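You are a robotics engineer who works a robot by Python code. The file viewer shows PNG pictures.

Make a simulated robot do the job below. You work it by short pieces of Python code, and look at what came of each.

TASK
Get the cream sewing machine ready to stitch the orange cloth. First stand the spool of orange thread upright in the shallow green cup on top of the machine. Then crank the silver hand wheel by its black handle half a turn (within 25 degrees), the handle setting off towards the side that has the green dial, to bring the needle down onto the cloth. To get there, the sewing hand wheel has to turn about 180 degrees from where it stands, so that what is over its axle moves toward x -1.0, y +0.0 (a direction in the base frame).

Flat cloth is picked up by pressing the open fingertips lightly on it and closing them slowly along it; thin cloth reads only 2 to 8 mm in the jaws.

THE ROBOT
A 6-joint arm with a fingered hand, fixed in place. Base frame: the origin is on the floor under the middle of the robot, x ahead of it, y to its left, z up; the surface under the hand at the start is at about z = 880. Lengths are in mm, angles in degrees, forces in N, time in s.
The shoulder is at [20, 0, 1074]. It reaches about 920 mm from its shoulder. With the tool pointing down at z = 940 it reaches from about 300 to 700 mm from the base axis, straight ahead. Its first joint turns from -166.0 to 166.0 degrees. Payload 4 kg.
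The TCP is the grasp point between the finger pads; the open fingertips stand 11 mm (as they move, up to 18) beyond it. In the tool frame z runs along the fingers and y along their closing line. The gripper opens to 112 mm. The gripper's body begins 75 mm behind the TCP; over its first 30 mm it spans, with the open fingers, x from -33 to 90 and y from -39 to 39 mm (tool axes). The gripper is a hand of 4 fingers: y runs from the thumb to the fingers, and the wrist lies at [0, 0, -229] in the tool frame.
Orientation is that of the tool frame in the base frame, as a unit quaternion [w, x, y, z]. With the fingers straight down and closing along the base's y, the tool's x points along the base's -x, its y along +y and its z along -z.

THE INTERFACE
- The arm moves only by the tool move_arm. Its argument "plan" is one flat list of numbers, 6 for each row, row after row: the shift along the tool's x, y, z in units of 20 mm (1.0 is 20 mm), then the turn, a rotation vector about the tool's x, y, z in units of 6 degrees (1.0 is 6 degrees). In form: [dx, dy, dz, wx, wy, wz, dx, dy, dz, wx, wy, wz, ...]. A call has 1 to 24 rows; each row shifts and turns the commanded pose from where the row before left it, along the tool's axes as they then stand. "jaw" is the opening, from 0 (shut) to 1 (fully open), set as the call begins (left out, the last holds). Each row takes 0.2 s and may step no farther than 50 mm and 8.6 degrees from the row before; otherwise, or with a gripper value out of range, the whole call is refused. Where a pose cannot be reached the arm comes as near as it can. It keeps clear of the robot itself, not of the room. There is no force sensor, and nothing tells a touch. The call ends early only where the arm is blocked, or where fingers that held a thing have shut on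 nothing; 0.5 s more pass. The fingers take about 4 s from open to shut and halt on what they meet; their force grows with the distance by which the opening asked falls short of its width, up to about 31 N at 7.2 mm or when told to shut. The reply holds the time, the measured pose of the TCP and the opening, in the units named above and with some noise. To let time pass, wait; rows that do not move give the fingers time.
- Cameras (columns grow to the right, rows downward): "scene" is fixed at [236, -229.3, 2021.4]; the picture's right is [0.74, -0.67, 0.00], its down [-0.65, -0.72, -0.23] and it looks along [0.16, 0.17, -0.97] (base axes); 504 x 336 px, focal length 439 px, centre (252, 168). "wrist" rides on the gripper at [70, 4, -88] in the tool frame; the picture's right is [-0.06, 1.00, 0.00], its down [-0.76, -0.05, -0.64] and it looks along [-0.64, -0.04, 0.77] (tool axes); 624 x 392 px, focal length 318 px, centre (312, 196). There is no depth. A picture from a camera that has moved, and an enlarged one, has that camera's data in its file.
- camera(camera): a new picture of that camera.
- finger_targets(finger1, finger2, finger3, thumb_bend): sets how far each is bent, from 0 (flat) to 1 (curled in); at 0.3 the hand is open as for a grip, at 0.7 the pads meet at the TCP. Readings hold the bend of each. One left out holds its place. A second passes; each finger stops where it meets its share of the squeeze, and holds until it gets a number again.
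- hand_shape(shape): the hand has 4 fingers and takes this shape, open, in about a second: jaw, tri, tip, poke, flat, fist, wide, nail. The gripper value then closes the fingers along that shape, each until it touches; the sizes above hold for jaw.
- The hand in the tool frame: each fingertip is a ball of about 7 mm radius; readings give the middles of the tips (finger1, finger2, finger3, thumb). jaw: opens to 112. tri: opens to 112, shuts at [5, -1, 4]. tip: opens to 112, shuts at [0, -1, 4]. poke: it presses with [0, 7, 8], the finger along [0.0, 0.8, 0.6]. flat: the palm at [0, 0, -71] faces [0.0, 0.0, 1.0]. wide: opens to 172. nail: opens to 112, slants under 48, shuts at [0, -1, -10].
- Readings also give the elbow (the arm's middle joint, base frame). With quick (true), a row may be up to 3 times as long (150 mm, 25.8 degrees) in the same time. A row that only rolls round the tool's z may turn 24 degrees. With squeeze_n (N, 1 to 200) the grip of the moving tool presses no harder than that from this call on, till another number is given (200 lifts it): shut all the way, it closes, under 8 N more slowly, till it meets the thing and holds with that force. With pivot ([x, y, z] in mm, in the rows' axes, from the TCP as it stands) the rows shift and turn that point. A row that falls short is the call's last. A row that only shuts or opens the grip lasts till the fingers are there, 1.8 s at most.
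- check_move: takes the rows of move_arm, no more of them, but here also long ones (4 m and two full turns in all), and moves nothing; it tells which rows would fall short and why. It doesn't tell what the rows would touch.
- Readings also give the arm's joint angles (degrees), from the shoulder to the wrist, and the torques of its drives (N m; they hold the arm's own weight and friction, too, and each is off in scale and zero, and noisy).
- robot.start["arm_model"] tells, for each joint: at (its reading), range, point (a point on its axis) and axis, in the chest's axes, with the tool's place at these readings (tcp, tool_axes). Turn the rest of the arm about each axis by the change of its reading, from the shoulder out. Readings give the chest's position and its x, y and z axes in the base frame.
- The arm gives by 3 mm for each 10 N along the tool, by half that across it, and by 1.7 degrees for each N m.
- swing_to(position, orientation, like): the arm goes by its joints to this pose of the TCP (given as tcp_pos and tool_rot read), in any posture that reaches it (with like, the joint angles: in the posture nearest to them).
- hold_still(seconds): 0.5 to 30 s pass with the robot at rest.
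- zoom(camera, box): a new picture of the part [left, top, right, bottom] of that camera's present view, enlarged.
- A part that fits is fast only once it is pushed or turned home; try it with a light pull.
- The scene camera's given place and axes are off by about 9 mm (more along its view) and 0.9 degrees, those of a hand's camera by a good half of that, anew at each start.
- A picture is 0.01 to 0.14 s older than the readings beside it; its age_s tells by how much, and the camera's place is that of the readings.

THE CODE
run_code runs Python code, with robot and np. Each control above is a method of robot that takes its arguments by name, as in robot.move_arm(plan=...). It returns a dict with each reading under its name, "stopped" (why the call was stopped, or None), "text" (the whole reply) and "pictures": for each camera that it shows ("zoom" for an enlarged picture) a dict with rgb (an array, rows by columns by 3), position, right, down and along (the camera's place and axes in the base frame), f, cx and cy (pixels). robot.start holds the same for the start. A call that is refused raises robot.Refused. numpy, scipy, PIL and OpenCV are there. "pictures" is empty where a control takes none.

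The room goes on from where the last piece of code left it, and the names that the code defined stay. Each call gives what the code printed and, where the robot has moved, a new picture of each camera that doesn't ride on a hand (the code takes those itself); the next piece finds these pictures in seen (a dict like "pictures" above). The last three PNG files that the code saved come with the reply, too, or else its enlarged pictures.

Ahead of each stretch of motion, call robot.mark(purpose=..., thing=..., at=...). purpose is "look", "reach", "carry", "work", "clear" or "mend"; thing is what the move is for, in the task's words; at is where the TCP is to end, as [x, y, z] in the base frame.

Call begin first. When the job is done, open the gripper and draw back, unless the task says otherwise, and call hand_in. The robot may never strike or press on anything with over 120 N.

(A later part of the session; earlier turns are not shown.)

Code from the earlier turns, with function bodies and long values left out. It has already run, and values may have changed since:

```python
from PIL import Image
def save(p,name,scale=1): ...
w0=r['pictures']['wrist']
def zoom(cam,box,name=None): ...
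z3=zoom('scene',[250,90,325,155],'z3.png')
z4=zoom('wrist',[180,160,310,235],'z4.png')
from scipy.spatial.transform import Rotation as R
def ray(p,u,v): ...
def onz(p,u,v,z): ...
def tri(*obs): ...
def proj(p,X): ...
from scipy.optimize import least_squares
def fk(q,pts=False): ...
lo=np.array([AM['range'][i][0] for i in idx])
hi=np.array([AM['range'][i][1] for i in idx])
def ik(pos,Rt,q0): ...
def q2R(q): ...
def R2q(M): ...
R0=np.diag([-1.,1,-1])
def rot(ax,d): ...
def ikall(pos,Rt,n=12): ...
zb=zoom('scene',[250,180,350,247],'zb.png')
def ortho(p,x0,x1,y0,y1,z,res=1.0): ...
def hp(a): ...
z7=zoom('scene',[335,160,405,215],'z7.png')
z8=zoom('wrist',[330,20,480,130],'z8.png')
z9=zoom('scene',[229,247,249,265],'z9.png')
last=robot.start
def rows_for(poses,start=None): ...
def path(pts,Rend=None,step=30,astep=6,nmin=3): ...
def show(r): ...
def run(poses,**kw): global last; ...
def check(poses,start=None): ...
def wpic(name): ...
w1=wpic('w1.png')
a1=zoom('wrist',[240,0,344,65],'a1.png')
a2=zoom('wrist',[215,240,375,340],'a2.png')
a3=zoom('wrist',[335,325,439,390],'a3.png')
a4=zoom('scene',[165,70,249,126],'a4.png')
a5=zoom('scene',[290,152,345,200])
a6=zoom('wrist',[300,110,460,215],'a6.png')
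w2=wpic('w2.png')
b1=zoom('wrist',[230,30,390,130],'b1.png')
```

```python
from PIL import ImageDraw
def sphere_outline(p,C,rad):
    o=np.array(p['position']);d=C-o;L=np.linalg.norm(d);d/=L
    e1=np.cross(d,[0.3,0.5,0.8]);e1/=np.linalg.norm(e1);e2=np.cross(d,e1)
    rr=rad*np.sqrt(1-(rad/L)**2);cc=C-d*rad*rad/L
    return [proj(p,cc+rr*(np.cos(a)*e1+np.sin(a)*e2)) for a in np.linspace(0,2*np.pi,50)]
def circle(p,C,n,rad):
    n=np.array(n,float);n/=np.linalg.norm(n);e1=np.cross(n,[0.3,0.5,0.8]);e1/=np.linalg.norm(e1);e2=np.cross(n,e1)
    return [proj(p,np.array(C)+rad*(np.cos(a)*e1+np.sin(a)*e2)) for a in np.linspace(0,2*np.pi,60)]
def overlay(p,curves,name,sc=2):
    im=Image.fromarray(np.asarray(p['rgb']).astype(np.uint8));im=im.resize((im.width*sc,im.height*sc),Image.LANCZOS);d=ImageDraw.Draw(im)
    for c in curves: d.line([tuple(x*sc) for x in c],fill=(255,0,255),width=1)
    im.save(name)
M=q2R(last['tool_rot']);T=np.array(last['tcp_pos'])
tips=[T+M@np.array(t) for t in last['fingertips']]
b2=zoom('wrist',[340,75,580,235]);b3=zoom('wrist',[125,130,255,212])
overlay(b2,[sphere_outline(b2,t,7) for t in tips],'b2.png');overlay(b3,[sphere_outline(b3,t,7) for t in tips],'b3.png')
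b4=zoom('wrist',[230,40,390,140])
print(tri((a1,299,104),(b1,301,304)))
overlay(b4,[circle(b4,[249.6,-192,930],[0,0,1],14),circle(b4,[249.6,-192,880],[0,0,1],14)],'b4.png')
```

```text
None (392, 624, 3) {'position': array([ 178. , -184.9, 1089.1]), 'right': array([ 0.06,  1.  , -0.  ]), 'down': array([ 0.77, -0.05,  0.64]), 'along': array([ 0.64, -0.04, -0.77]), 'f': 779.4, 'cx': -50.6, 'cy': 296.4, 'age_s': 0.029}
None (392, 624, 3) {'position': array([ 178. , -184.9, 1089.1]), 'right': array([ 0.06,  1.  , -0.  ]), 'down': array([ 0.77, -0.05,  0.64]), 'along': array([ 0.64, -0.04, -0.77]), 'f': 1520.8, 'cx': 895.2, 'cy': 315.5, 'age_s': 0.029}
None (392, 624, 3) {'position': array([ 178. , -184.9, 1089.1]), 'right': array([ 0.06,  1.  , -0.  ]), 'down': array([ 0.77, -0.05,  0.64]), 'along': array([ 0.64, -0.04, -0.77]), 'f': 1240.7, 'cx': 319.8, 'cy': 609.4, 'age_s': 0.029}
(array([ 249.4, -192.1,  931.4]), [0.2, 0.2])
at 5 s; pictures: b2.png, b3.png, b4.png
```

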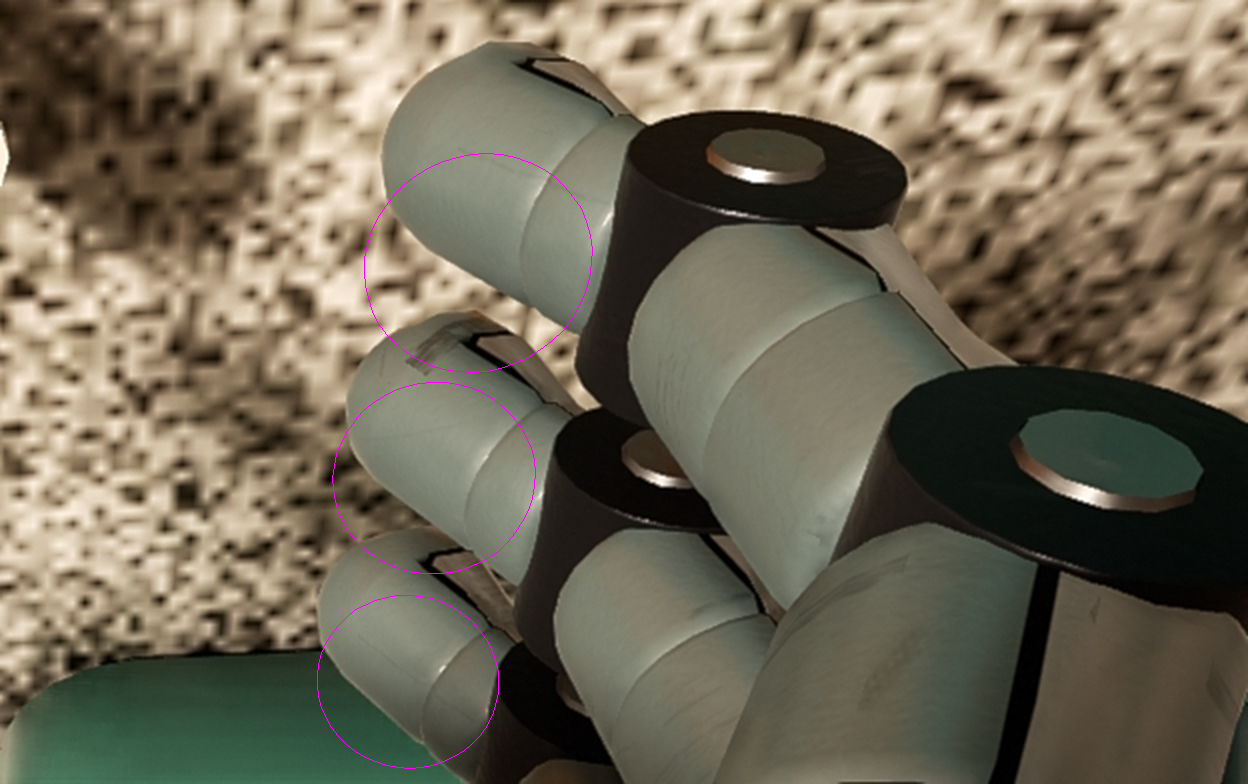

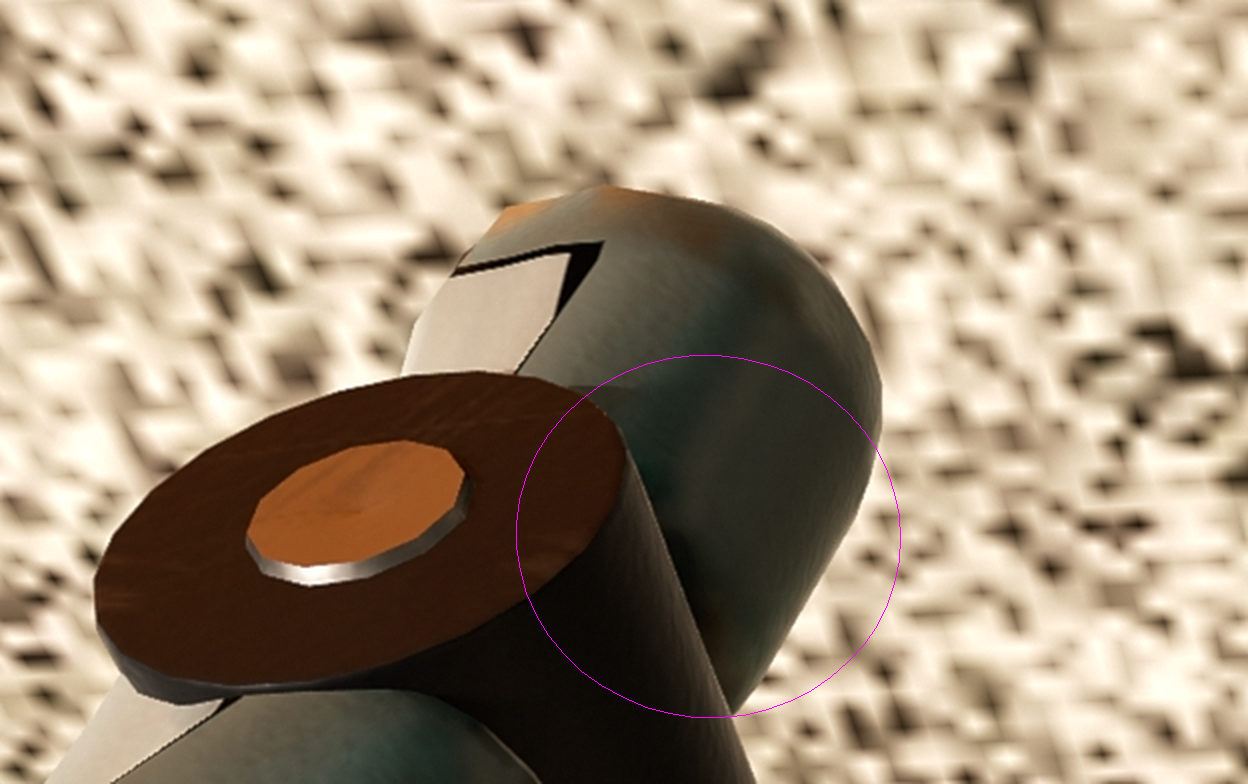

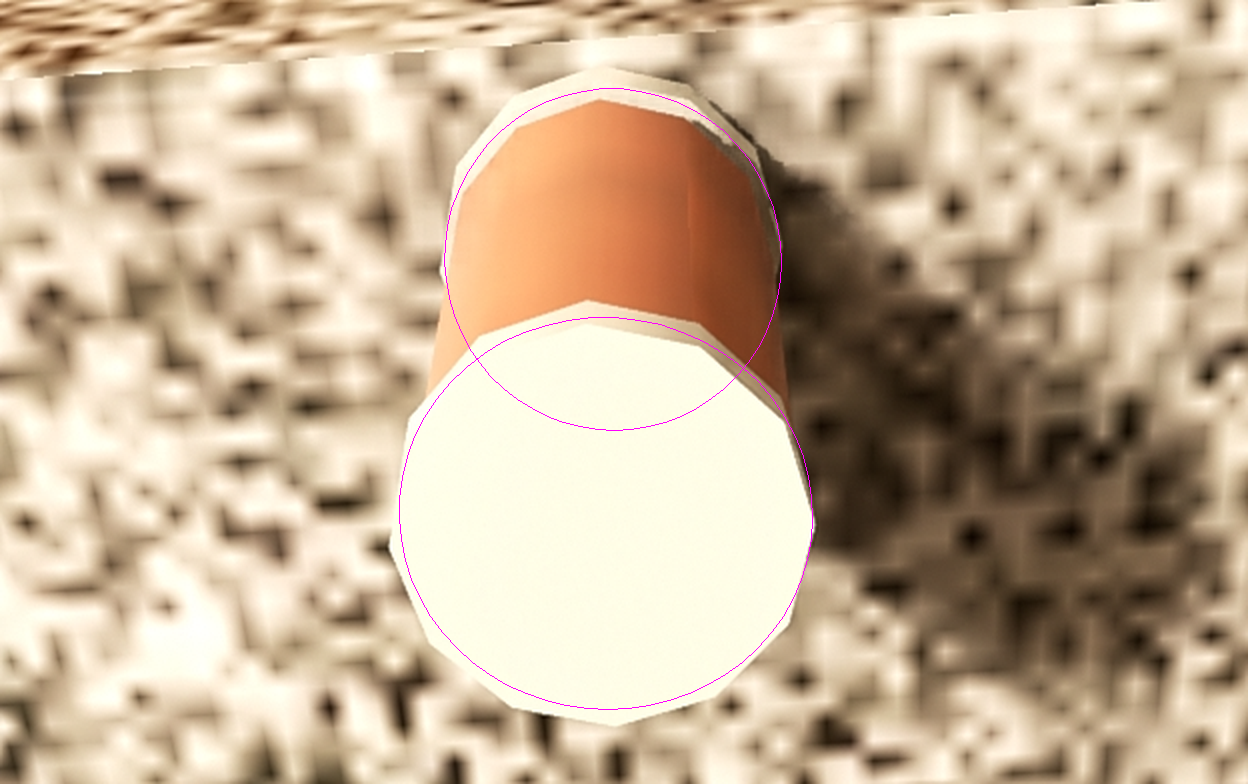

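```python
# nominal mount (tool frame), from the start picture
Ms=q2R(robot.start['tool_rot']);Ts=np.array(robot.start['tcp_pos'])
def camR(p): 
    A=np.array([p['right'],p['down'],p['along']]).T;u,_,v=np.linalg.svd(A);return u@v
mR=M.T@camR(w2);mT=M.T@(w2['position']-T);print(mT,Ms.T@(w0['position']-Ts));print(mR)
def fix(p,c):
    C=camR(p);C2=C@R.from_rotvec(np.radians(c[3:6])).as_matrix()
    q=dict(p);q['position']=np.array(p['position'])+C@c[:3];q['right'],q['down'],q['along']=C2.T;return q
def toolpt(p,t):
    Mt=camR(p)@mR.T;return np.array(p['position'])+Mt@(np.array(t)-mT)
tipobs=[(b2,[19,40,4],(495/2,152/2)),(b2,[0,40,4],(447/2,408/2)),(b2,[-19,40,4],(409/2,615/2)),(b3,[0,-41.4,3.5],(692/2,366/2))]
feats={'red':[(z4,112,243),(a3,208,216),(z3,361,279)],'pin':[(z4,229,288),(a3,441,335),(z3,312,205)],
'mark':[(w0,442/2,122/2),(a6,185,151),(w2,789/2,593/2),(zb,102,75)],
'cloth':[(z8,440,39),(w1,611,119),(a4,91,236)],'spool':[(a1,299,104),(b4,301,261),(z9,256,149)],
'cap':[(z7,342,118),(a2,104,318)],'htip':[(a5,360,266.5),(a2,193,299)],'hroot':[(a5,279,179),(a2,326,295)],'cup':[(z3,189,131),(z4,478,195)]}
def isscene(p): return p['position'][2]>2000
def bundle():
    names=list(feats);X0=np.concatenate([tri(*feats[n])[0] for n in names])
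    def rr(p,u,v,X):
        o,d=ray(p,u,v);return np.cross(X-o,d)
    def f(x):
        cw,cs=x[:6],x[6:12];res=[cw[:3]/3.5,cw[3:]/.35,cs[:3]/np.array([6,6,12]),cs[3:]/.6]
        for p,t,uv in tipobs: res.append(rr(fix(p,cw),*uv,toolpt(p,t))/.5)
        for i,n in enumerate(names):
            for p,u,v in feats[n]: res.append(rr(fix(p,cs if isscene(p) else cw),u,v,x[12+3*i:15+3*i])/.8)
        return np.concatenate(res)
    s=least_squares(f,np.r_[np.zeros(12),X0]);sd=np.sqrt(np.diag(np.linalg.inv(s.jac.T@s.jac)))
    print('cost',s.cost,'cw',s.x[:6],sd[:6],'cs',s.x[6:12])
    F={n:s.x[12+3*i:15+3*i] for i,n in enumerate(names)}
    for i,n in enumerate(names): print(n,F[n],sd[12+3*i:15+3*i])
    return s.x[:6],s.x[6:12],F
cw,cs,F=bundle()
b4f=fix(b4,cw)
for z in(925,928,931): print(onz(b4f,301,261,z))
for z in(875,878,881): print(onz(b4f,305,122,z))
```

```text
[ 69.9   5.  -88.6] [ 70.3    4.72 -87.81]
[[-0.06 -0.76 -0.64]
 [ 1.   -0.05 -0.04]
 [ 0.   -0.64  0.77]]
cost 7.158263937672836 cw [-0.15  5.98  2.07  0.04  0.1  -0.27] [0.51 0.55 0.79 0.23 0.2  0.13] cs [ 4.53  0.18  1.53 -0.28  0.68 -0.66]
red [ 500.37 -129.95 1171.7 ] [1.41 1.07 1.35]
pin [ 501.    -97.98 1189.1 ] [1.36 1.07 1.34]
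mark [ 406.05 -135.1   951.64] [1.77 0.99 1.31]
cloth [385.09 186.15 944.62] [1.98 1.61 2.29]
spool [ 254.44 -192.57  934.54] [1.81 0.72 4.14]
cap [ 600.5  -289.   1073.11] [2.27 1.41 2.08]
htip [ 480.93 -230.51 1134.7 ] [1.79 1.06 1.6 ]
hroot [ 481.4  -196.06 1134.47] [1.76 1.06 1.59]
cup [ 491.39  -40.52 1170.96] [1.83 1.13 2.34]
[ 258.48 -193.03  925.  ]
[ 257.13 -192.89  928.  ]
[ 255.79 -192.76  931.  ]
[ 255.87 -192.91  875.  ]
[ 254.88 -192.81  878.  ]
[ 253.88 -192.71  881.  ]
at 5 s; pictures: none, as the robot has not moved
```

```python
robot.mark(purpose='reach',thing='spool of orange thread',at=[255.5,-192.5,917])
r=run(path([[254.5,-192.3,955],[255.5,-192.5,917]],step=22),jaw=0.42)
w3=wpic('w3.png')
c1=zoom('wrist',[200,80,440,230]);c1f=fix(c1,cw)
overlay(c1f,[circle(c1f,[255,-192.7,932],[0,0,1],14),circle(c1f,[255,-192.7,880],[0,0,1],14)]+[sphere_outline(c1f,toolpt(c1,t),7) for t in r['fingertips']],'c1.png')
```

```text
t 6.7 stop None tcp [253.1, -191.1, 917.9] err [-2.4  1.4  0.9] rerr [-0.11  0.    0.  ] grip 46.2
 q [39.3, 21.2, 0.0, 141.2, 0.0, 17.5, -129.3] tq [-0.37, -13.13, 0.63, -2.29, -0.09, -0.1, 0.01] 
 bend [0.54, 0.54, 0.54, 0.54] tips [[18.7, 29.4, 4.0], [0.2, 28.9, 3.3], [-19.3, 29.1, 4.0], [-0.5, -31.0, 3.0]]
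None (392, 624, 3) {'position': array([ 184.3, -187.6, 1006.6]), 'right': array([ 0.06,  1.  , -0.  ]), 'down': array([ 0.76, -0.05,  0.64]), 'along': array([ 0.64, -0.04, -0.77]), 'f': 827.1, 'cx': 291.2, 'cy': 302.6, 'age_s': 0.048}
at 7 s; pictures: scene, w3.png, c1.png
```

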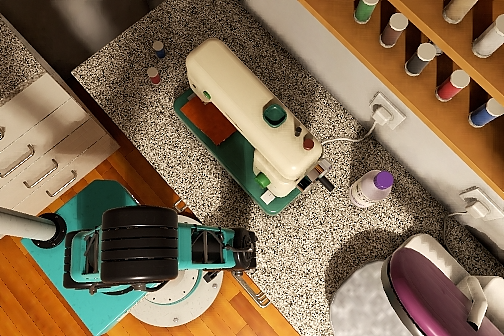

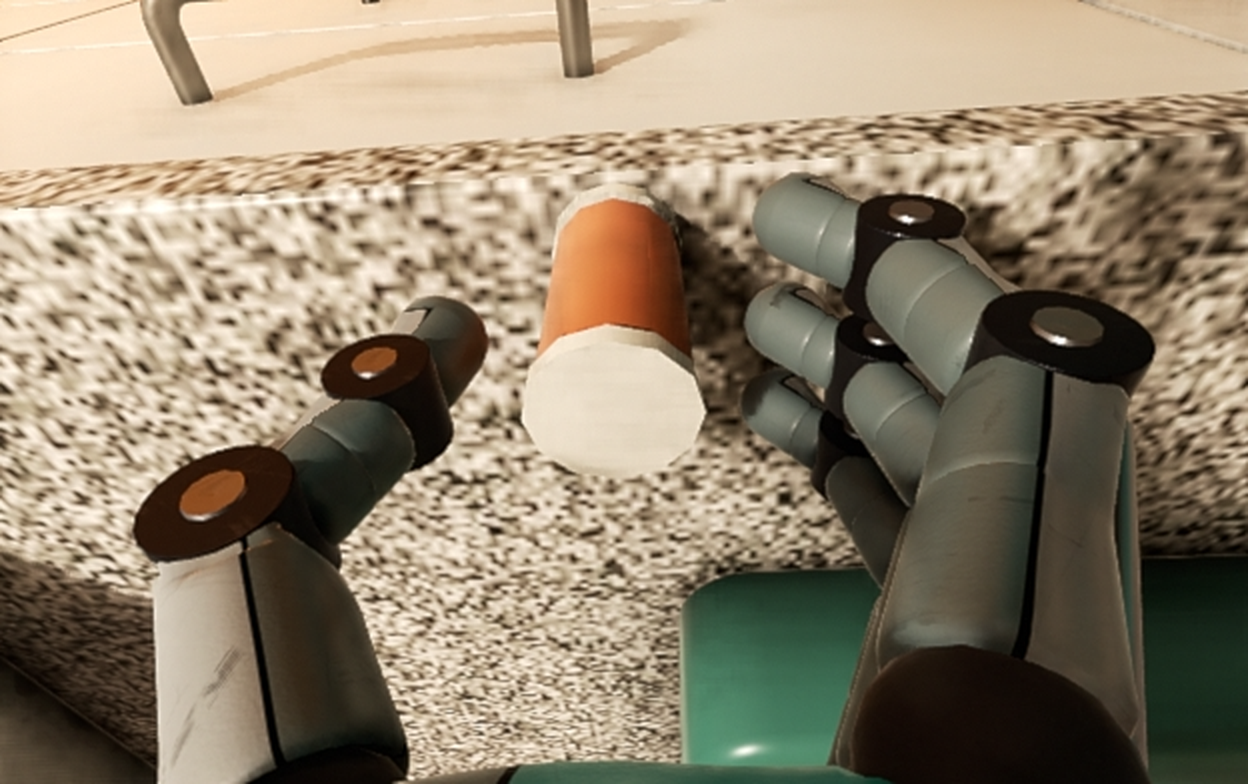

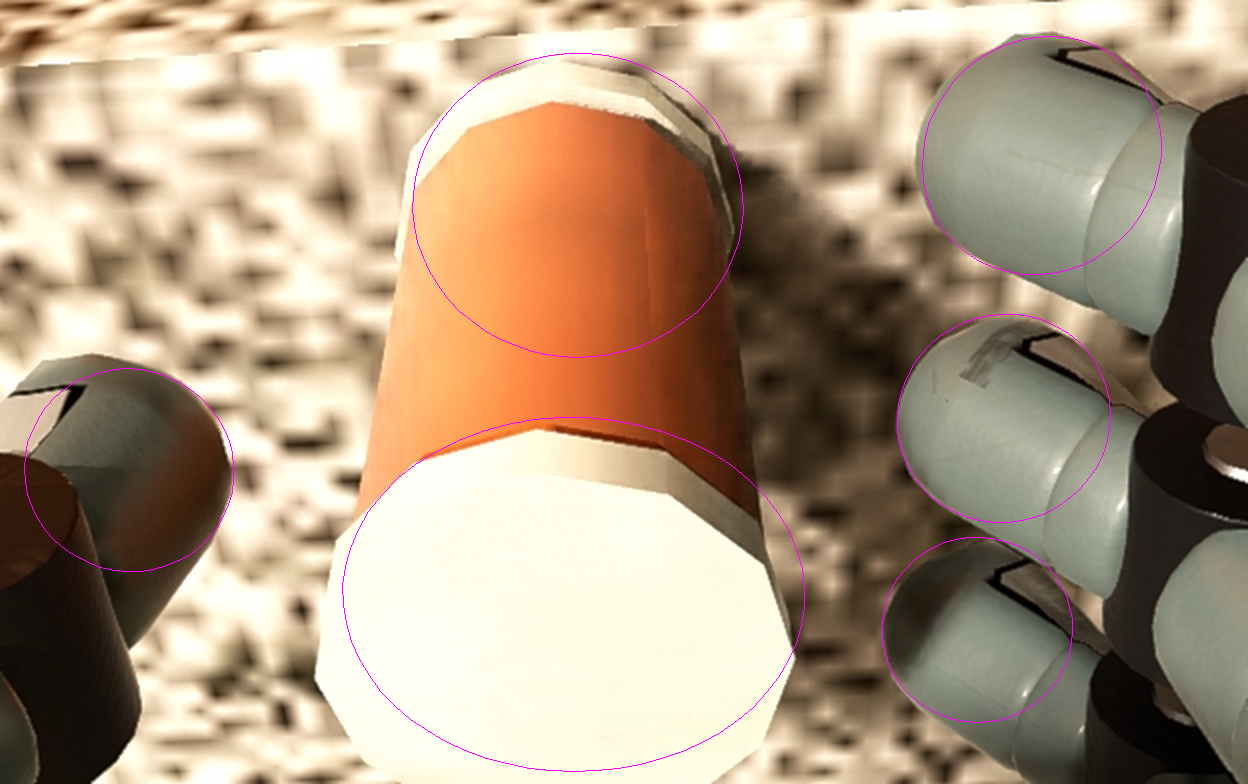

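```python
print(tri((fix(a1,cw),299,104),(fix(b4,cw),301,261),(fix(w3,cw),614/2,408/2)))
r=run([(np.array([256.3,-192.8,917]),R0)]*6,jaw=0,squeeze_n=12)
w4=wpic('w4.png')
```

```text
(array([ 254.4, -192.9,  935.6]), [0.5, 0.7, 0.8])
t 10.3 stop None tcp [254.2, -192.8, 919.0] err [-2.1  0.   2. ] rerr [-0.11  0.    0.  ] grip 7.2
 q [39.4, 21.2, 0.0, 141.0, 0.0, 17.7, -129.3] tq [-0.94, -12.29, 0.52, -2.23, -0.21, 0.0, 0.09] 
 bend [0.74, 0.63, 0.74, 0.67] tips [[18.6, -1.4, 1.8], [-0.3, 16.7, 4.9], [-19.2, -1.3, 0.6], [-0.1, -10.6, 1.9]]
at 10 s; pictures: scene, w4.png
```

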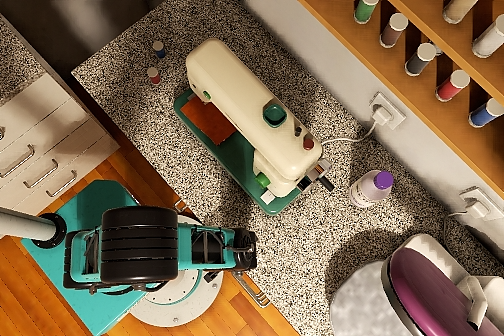

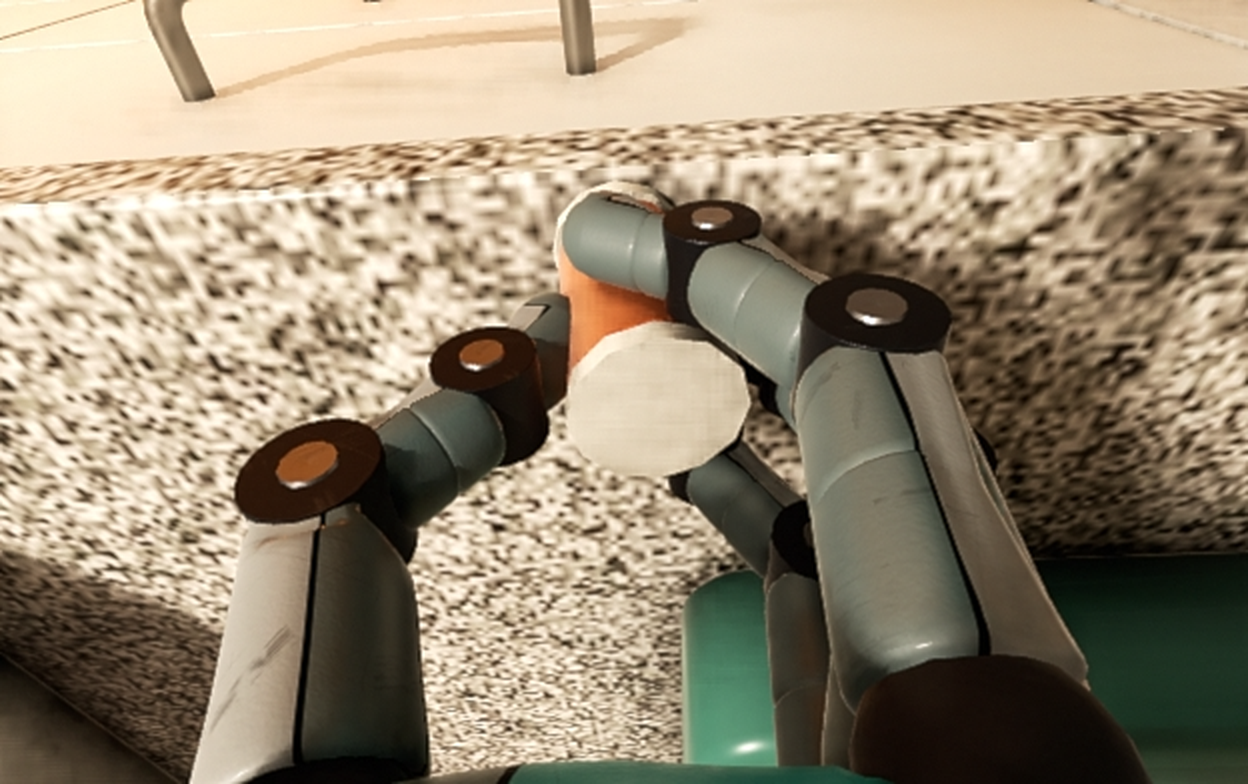

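```python
c2=zoom('wrist',[220,80,440,250]);c2f=fix(c2,cw)
top=onz(fix(w4,cw),658/2,405/2,936);print(top)
overlay(c2f,[circle(c2f,top,[0,0.1,1],14.3),circle(c2f,[255,-192.7,881],[0,0.1,1],14.3)]+[sphere_outline(c2f,toolpt(c2,t),7) for t in r['fingertips']],'c2.png')
c3=zoom('wrist',[240,85,370,200]);save(c3,'c3.png',2)
print(r['text'])
```

```text
None (392, 624, 3) {'position': array([ 185.5, -186.8, 1007.2]), 'right': array([ 0.06,  1.  , -0.  ]), 'down': array([ 0.76, -0.05,  0.64]), 'along': array([ 0.64, -0.04, -0.77]), 'f': 733.6, 'cx': 270.5, 'cy': 267.5, 'age_s': 0.019}
[ 255.72 -186.14  936.  ]
None (392, 624, 3) {'position': array([ 185.5, -186.8, 1007.2]), 'right': array([ 0.06,  1.  , -0.  ]), 'down': array([ 0.76, -0.05,  0.64]), 'along': array([ 0.64, -0.04, -0.77]), 'f': 1084.4, 'cx': 335.9, 'cy': 378.4, 'age_s': 0.019}
clock: 10.3
tcp_pos: [254.2, -192.8, 919.0]
tool_rot: [0.0, 0.0, 1.0, -0.001]
grip_width: 7.2
shape: jaw
bend: [0.74, 0.63, 0.74, 0.67]
fingertips: [[18.6, -1.4, 1.8], [-0.3, 16.7, 4.9], [-19.2, -1.3, 0.6], [-0.1, -10.6, 1.9]]
joint angles: [39.4, 21.2, 0.0, 141.0, 0.0, 17.7, -129.3]
joint torques: [-0.94, -12.29, 0.52, -2.23, -0.21, 0.0, 0.09]
elbow: [160.2, -110.7, 1422.9]
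joints allow a turn about the tool's z of: [300.0, -40.0]
chest position: [-0.9, -0.1, 1075.0]
chest axes: [[1.0, 0.0, 0.0], [0.0, 1.0, 0.0], [0.0, 0.0, 1.0]]
at 10 s; pictures: c2.png, c3.png
```

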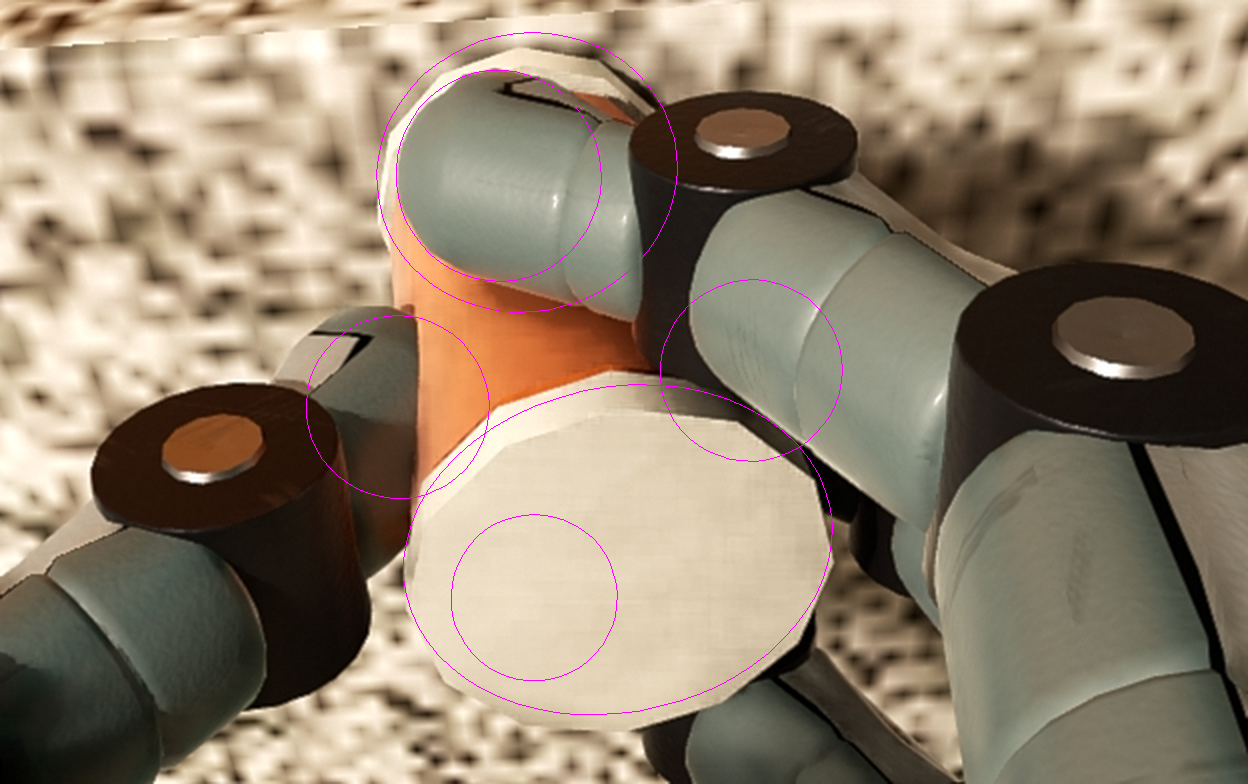

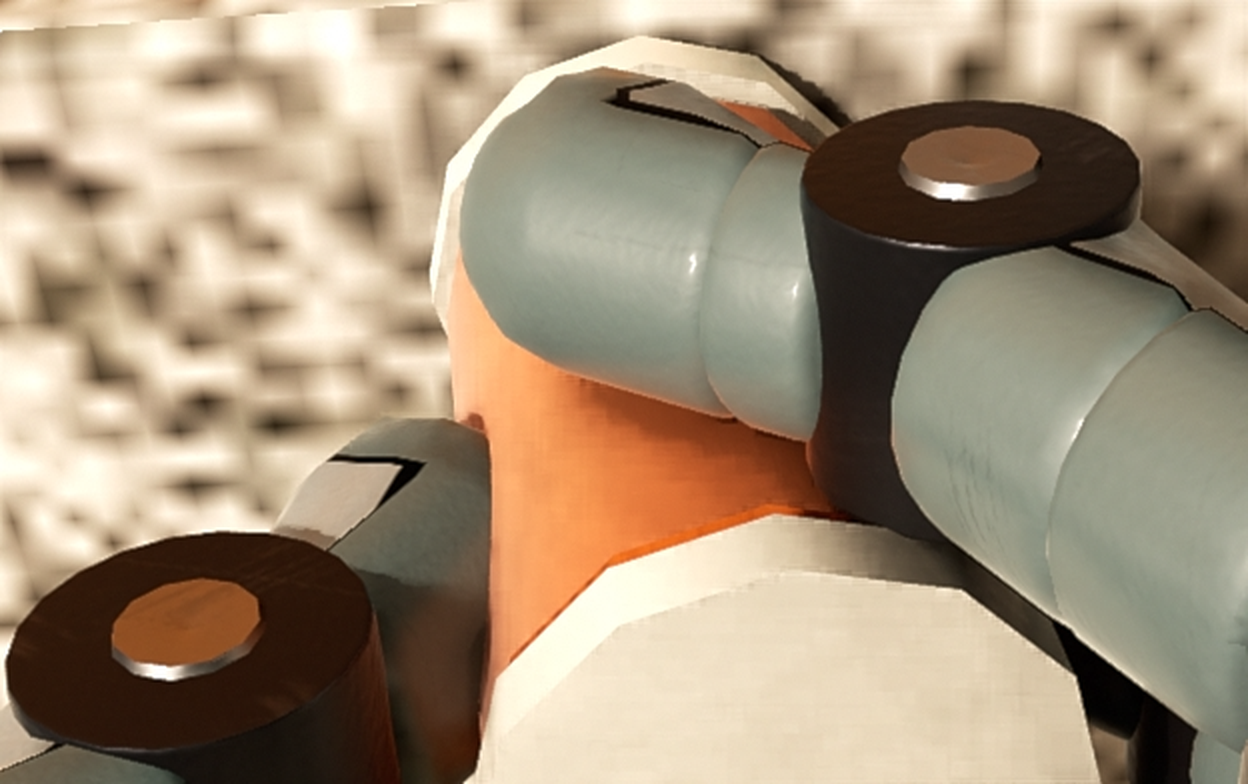

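```python
robot.mark(purpose='carry',thing='spool of orange thread',at=[491,-40,1200])
r=run(path([[256.5,-192.5,950],[268,-185,1060]],step=22))
w5=wpic('w5.png')
```

```text
t 12.5 stop None tcp [266.3, -184.3, 1060.7] err [-1.7  0.7  0.7] rerr [-0.11  0.    0.  ] grip 6.5
 q [36.7, 2.7, 0.0, 128.4, 0.1, 48.8, -126.8] tq [-0.5, -8.15, 0.56, -4.91, -0.16, -0.07, 0.06] 
 bend [0.74, 0.63, 0.75, 0.67] tips [[19.5, -1.9, 2.2], [-0.3, 16.7, 4.9], [-18.6, -2.3, 0.5], [-0.1, -10.6, 1.9]]
at 13 s; pictures: scene, w5.png
```

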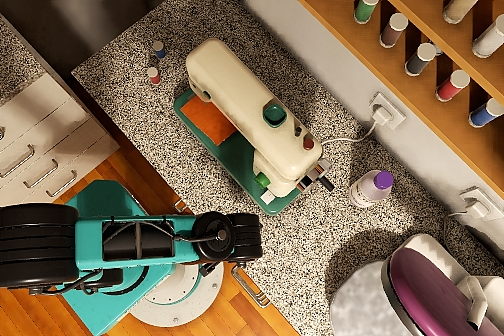

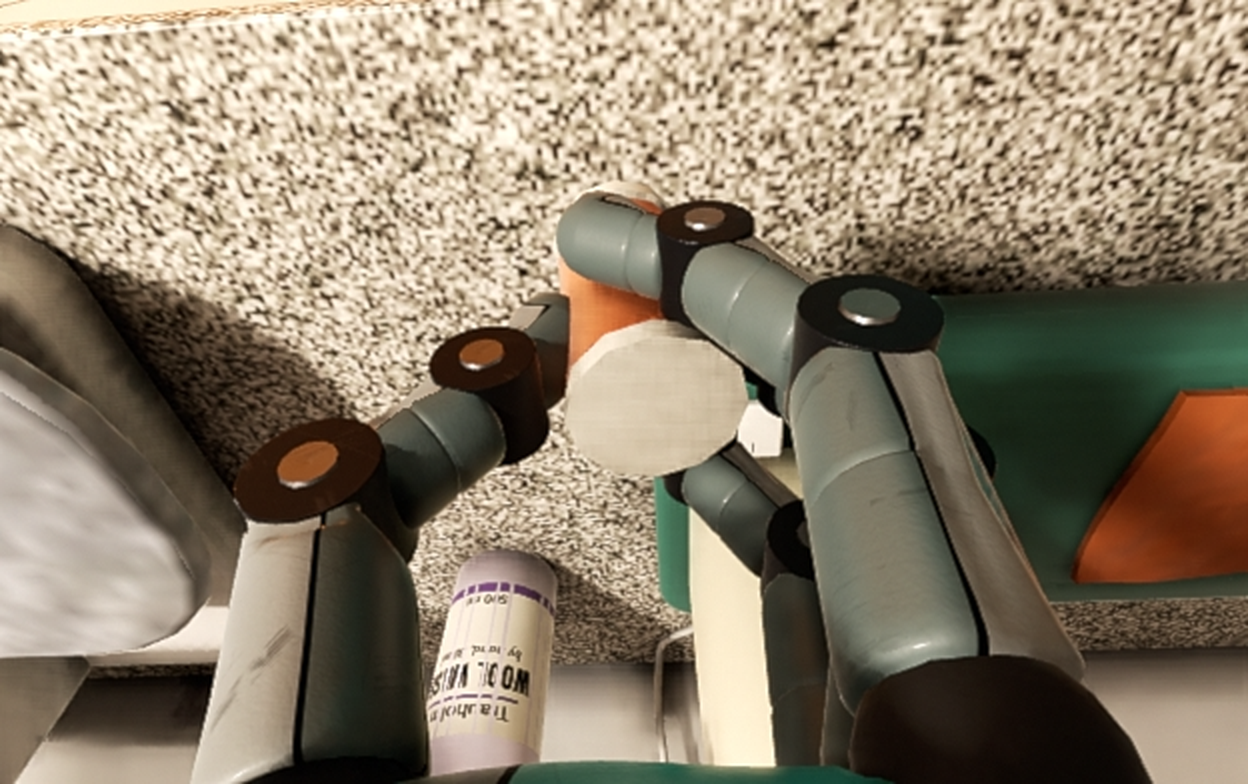

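```python
AX=np.array([481,-215,1105.]);RC=30
def Rw(g,tau,yaw=0): return rot('y',-g)@rot('x',tau)@rot('z',90+yaw)@R0
lo[5],hi[5]=-400,400
for tau in(-10,0,10,20):
    print('tau',tau);q=np.array([24,22,0,86,0,72,-200.])
    for th,g in((0,0),(0,15),(45,30),(90,50),(135,70),(180,80),(180,90),(180,105)):
        P=AX+RC*np.array([-np.sin(np.radians(th)),0,np.cos(np.radians(th))])
        q,e=ik(P,Rw(g,tau),q);print(' ',th,g,q.round(0),round(e,1),Rw(g,tau)[:,2])
lo[5],hi[5]=-172,172
```

```text
tau -10
  0 0 [  17.   25.    0.   81.   27.   68. -222.] 0.0 [ 0.   -0.17 -0.98]
  0 15 [  23.   17.    0.   96.    6.   49. -206.] 0.0 [ 0.25 -0.17 -0.95]
  45 30 [  29.    9.    0.  114.   -6.   26. -203.] 0.0 [ 0.49 -0.17 -0.85]
  90 50 [  39.    8.    0.  132.  -20.   -7. -208.] 0.0 [ 0.75 -0.17 -0.63]
  135 70 [  50.   22.    0.  144.  -50.  -40. -236.] 0.0 [ 0.93 -0.17 -0.34]
  180 80 [  51.   39.    0.  147.  -82.  -49. -270.] 0.0 [ 0.97 -0.17 -0.17]
  180 90 [  52.   40.    0.  145.  -84.  -47. -269.] 29.2 [ 0.98 -0.17 -0.  ]
  180 105 [  52.   40.    0.  141.  -84.  -46. -264.] 75.5 [ 0.95 -0.17  0.25]
tau 0
  0 0 [  25.   27.    0.   78.   -0.   75. -205.] 0.0 [ 0.  0. -1.]
  0 15 [  30.   19.    0.   92.  -13.   55. -199.] 0.0 [ 0.26  0.   -0.97]
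  45 30 [  38.   12.    0.  109.  -21.   32. -202.] 0.0 [ 0.5   0.   -0.87]
  90 50 [  48.   12.    0.  128.  -34.    1. -214.] 0.0 [ 0.77  0.   -0.64]
  135 70 [  56.   26.    0.  140.  -59.  -25. -243.] 0.0 [ 0.94  0.   -0.34]
  180 80 [  56.   39.    0.  141.  -78.  -33. -263.] 0.0 [ 0.98  0.   -0.17]
  180 90 [  57.   42.    0.  140.  -84.  -32. -268.] 23.1 [ 1.  0. -0.]
  180 105 [  57.   42.    0.  136.  -84.  -30. -265.] 71.5 [0.97 0.   0.26]
tau 10
  0 0 [  36.   36.    0.   64.  -63.   81. -154.] 1.7 [ 0.    0.17 -0.98]
  0 15 [  38.   24.    0.   86.  -36.   60. -186.] 0.0 [ 0.25  0.17 -0.95]
  45 30 [  44.   17.    0.  104.  -36.   38. -199.] 0.0 [ 0.49  0.17 -0.85]
  90 50 [  53.   17.    0.  122.  -46.   10. -216.] 0.0 [ 0.75  0.17 -0.63]
  135 70 [  60.   29.    0.  133.  -65.  -11. -243.] 0.0 [ 0.93  0.17 -0.34]
  180 80 [  59.   40.    0.  134.  -77.  -19. -258.] 0.0 [ 0.97  0.17 -0.17]
  180 90 [  60.   44.    0.  133.  -84.  -19. -266.] 17.6 [ 0.98  0.17 -0.  ]
  180 105 [  59.   44.    0.  130.  -84.  -19. -265.] 67.1 [0.95 0.17 0.25]
tau 20
  0 0 [  41.   40.    0.   60.  -84.   74. -138.] 21.0 [ 0.    0.34 -0.94]
  0 15 [  44.   32.    0.   75.  -63.   62. -167.] 0.0 [ 0.24  0.34 -0.91]
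  45 30 [  49.   23.    0.   97.  -52.   43. -193.] 0.0 [ 0.47  0.34 -0.81]
  90 50 [  57.   23.    0.  115.  -57.   19. -216.] 0.0 [ 0.72  0.34 -0.6 ]
  135 70 [  62.   34.    0.  125.  -70.    1. -241.] 0.0 [ 0.88  0.34 -0.32]
  180 80 [  61.   42.    0.  125.  -79.   -6. -252.] 0.0 [ 0.93  0.34 -0.16]
  180 90 [  61.   46.    0.  126.  -84.   -8. -261.] 16.4 [ 0.94  0.34 -0.  ]
  180 105 [  60.   46.    0.  124.  -84.   -9. -264.] 65.0 [0.91 0.34 0.24]
at 13 s; pictures: none, as the robot has not moved
```

```python
Rc=rot('z',-90)@R0@rot('x',-5.3)
ps=path([[305,-162,1195],[400,-95,1265],[490,-40.5,1245]],Rc,step=36,astep=7)
print(len(ps));check(ps)
robot.mark(purpose='carry',thing='spool of orange thread',at=[491,-40,1200])
r=run(ps)
w6=wpic('w6.png')
d1=zoom('wrist',[200,20,440,250]);d1f=fix(d1,cw)
Mt=camR(d1)@mR.T
ST,SB=np.array([-.5,5.7,-17.3]),np.array([-.3,.5,37.3])
overlay(d1f,[circle(d1f,toolpt(d1,ST),Mt@(ST-SB),14.3),circle(d1f,toolpt(d1,SB),Mt@(ST-SB),14.3),circle(d1f,F['cup'],[0,0,1],21)],'d1.png',3)
```

```text
17
every row is in reach
fingertips at the last pose, as now bent (base frame): [[487.0, -21.0, 1243.0], [506.0, -40.0, 1242.0], [487.0, -59.0, 1244.0], [478.0, -40.0, 1243.0]]
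t 16.5 stop None tcp [486.5, -38.3, 1245.6] err [-3.5  2.2  0.6] rerr [-0.07 -0.13 -0.25] grip 5.6
 q [5.8, 16.6, 0.0, 73.3, -4.7, 84.7, -0.9] tq [-1.24, -15.28, 0.57, -5.65, -0.03, -0.23, 0.05] 
 bend [0.74, 0.64, 0.75, 0.67] tips [[19.5, -1.9, 2.2], [-0.5, 14.0, 3.8], [-18.6, -2.3, 0.5], [-0.1, -13.0, 3.2]]
None (392, 624, 3) {'position': array([ 483.9,   31.7, 1332.7]), 'right': array([ 0.99, -0.07,  0.09]), 'down': array([-0.11, -0.76,  0.64]), 'along': array([ 0.03, -0.64, -0.77]), 'f': 542.2, 'cx': 298.4, 'cy': 300.0, 'age_s': 0.044}
at 16 s; pictures: scene, w6.png, d1.png
```

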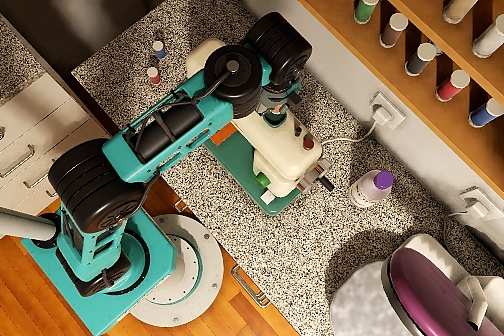

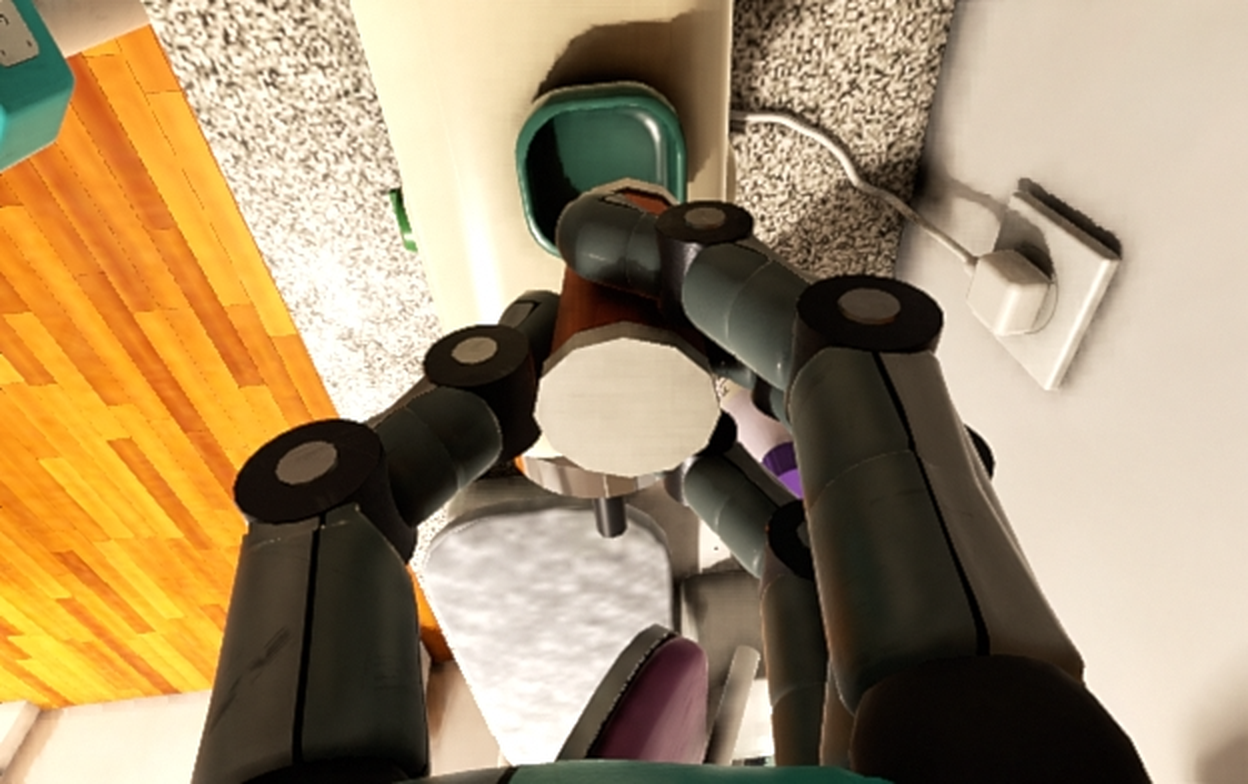

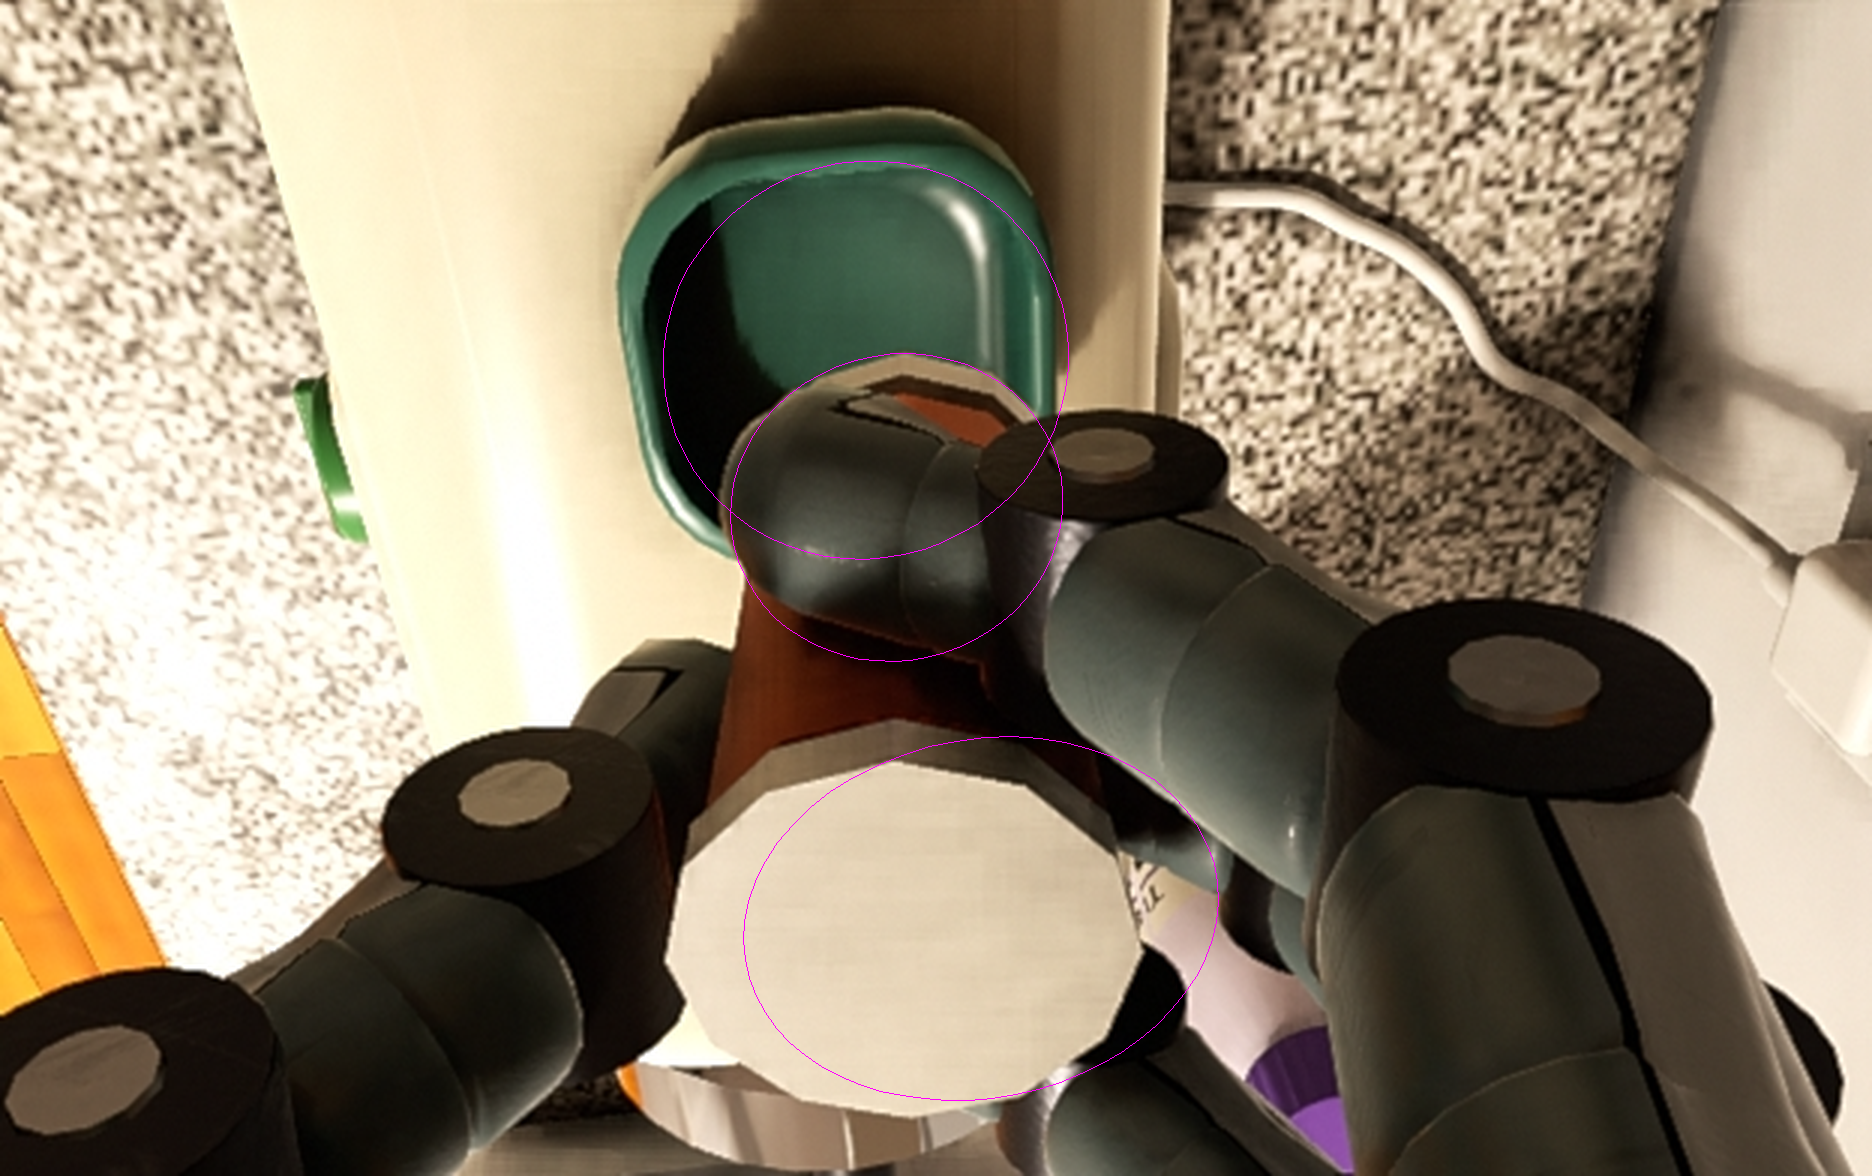

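```python
d2=zoom('wrist',[254,220,358,285],'d2.png')
feats['cup']=[(z3,187.5,130),(z4,478,195),(d1,838/3,365/3)]
feats['pinbase']=[(z3,304,229),(z4,254,208),(a3,402,143)]
cw,cs,F=bundle()
def rsq(p,C,h=21.5,n=3.2,yaw=0):
    a=np.linspace(0,2*np.pi,80);return [proj(p,np.array(C)+rot('z',yaw)@np.array([h*np.sign(np.cos(t))*abs(np.cos(t))**(2/n),h*np.sign(np.sin(t))*abs(np.sin(t))**(2/n),0])) for t in a]
C=F['cup'];zt=F['pinbase'][2]
for p,c,n in((d1,cw,'o1.png'),(z4,cw,'o2.png')):
    pf=fix(p,c);overlay(pf,[rsq(pf,C),rsq(pf,[C[0],C[1],zt])],n)
print(toolpt(d1,[0,0,0]),toolpt(w6,[0,0,0]))
```

```text
d2.png (392, 624, 3) {'position': array([ 483.9,   31.7, 1332.7]), 'right': array([ 0.99, -0.07,  0.09]), 'down': array([-0.11, -0.76,  0.64]), 'along': array([ 0.03, -0.64, -0.77]), 'f': 1908.8, 'cx': 348.0, 'cy': -143.0, 'age_s': 0.044}
cost 9.401290234053851 cw [-0.33  6.38  2.27  0.23  0.25 -0.36] [0.5  0.5  0.74 0.2  0.17 0.12] cs [ 3.45  0.07  0.84 -0.29  0.66 -0.82]
red [ 499.82 -128.92 1171.12] [1.19 0.88 1.31]
pin [ 500.37  -96.97 1188.56] [1.14 0.88 1.31]
mark [ 405.2  -134.34  951.33] [1.56 0.83 1.25]
cloth [383.31 186.99 944.5 ] [1.67 1.48 2.28]
spool [ 253.54 -192.21  936.04] [1.62 0.66 3.95]
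cap [ 600.78 -287.8  1071.55] [2.08 1.21 1.91]
htip [ 480.53 -229.52 1134.02] [1.55 0.9  1.54]
hroot [ 480.88 -195.06 1133.85] [1.51 0.89 1.54]
cup [ 489.09  -38.9  1172.51] [0.76 0.76 1.79]
pinbase [ 500.25  -96.96 1160.21] [1.18 0.9  1.35]
[ 487.18  -38.28 1244.08] [ 487.18  -38.28 1244.08]
at 16 s; pictures: d2.png, o1.png, o2.png
```

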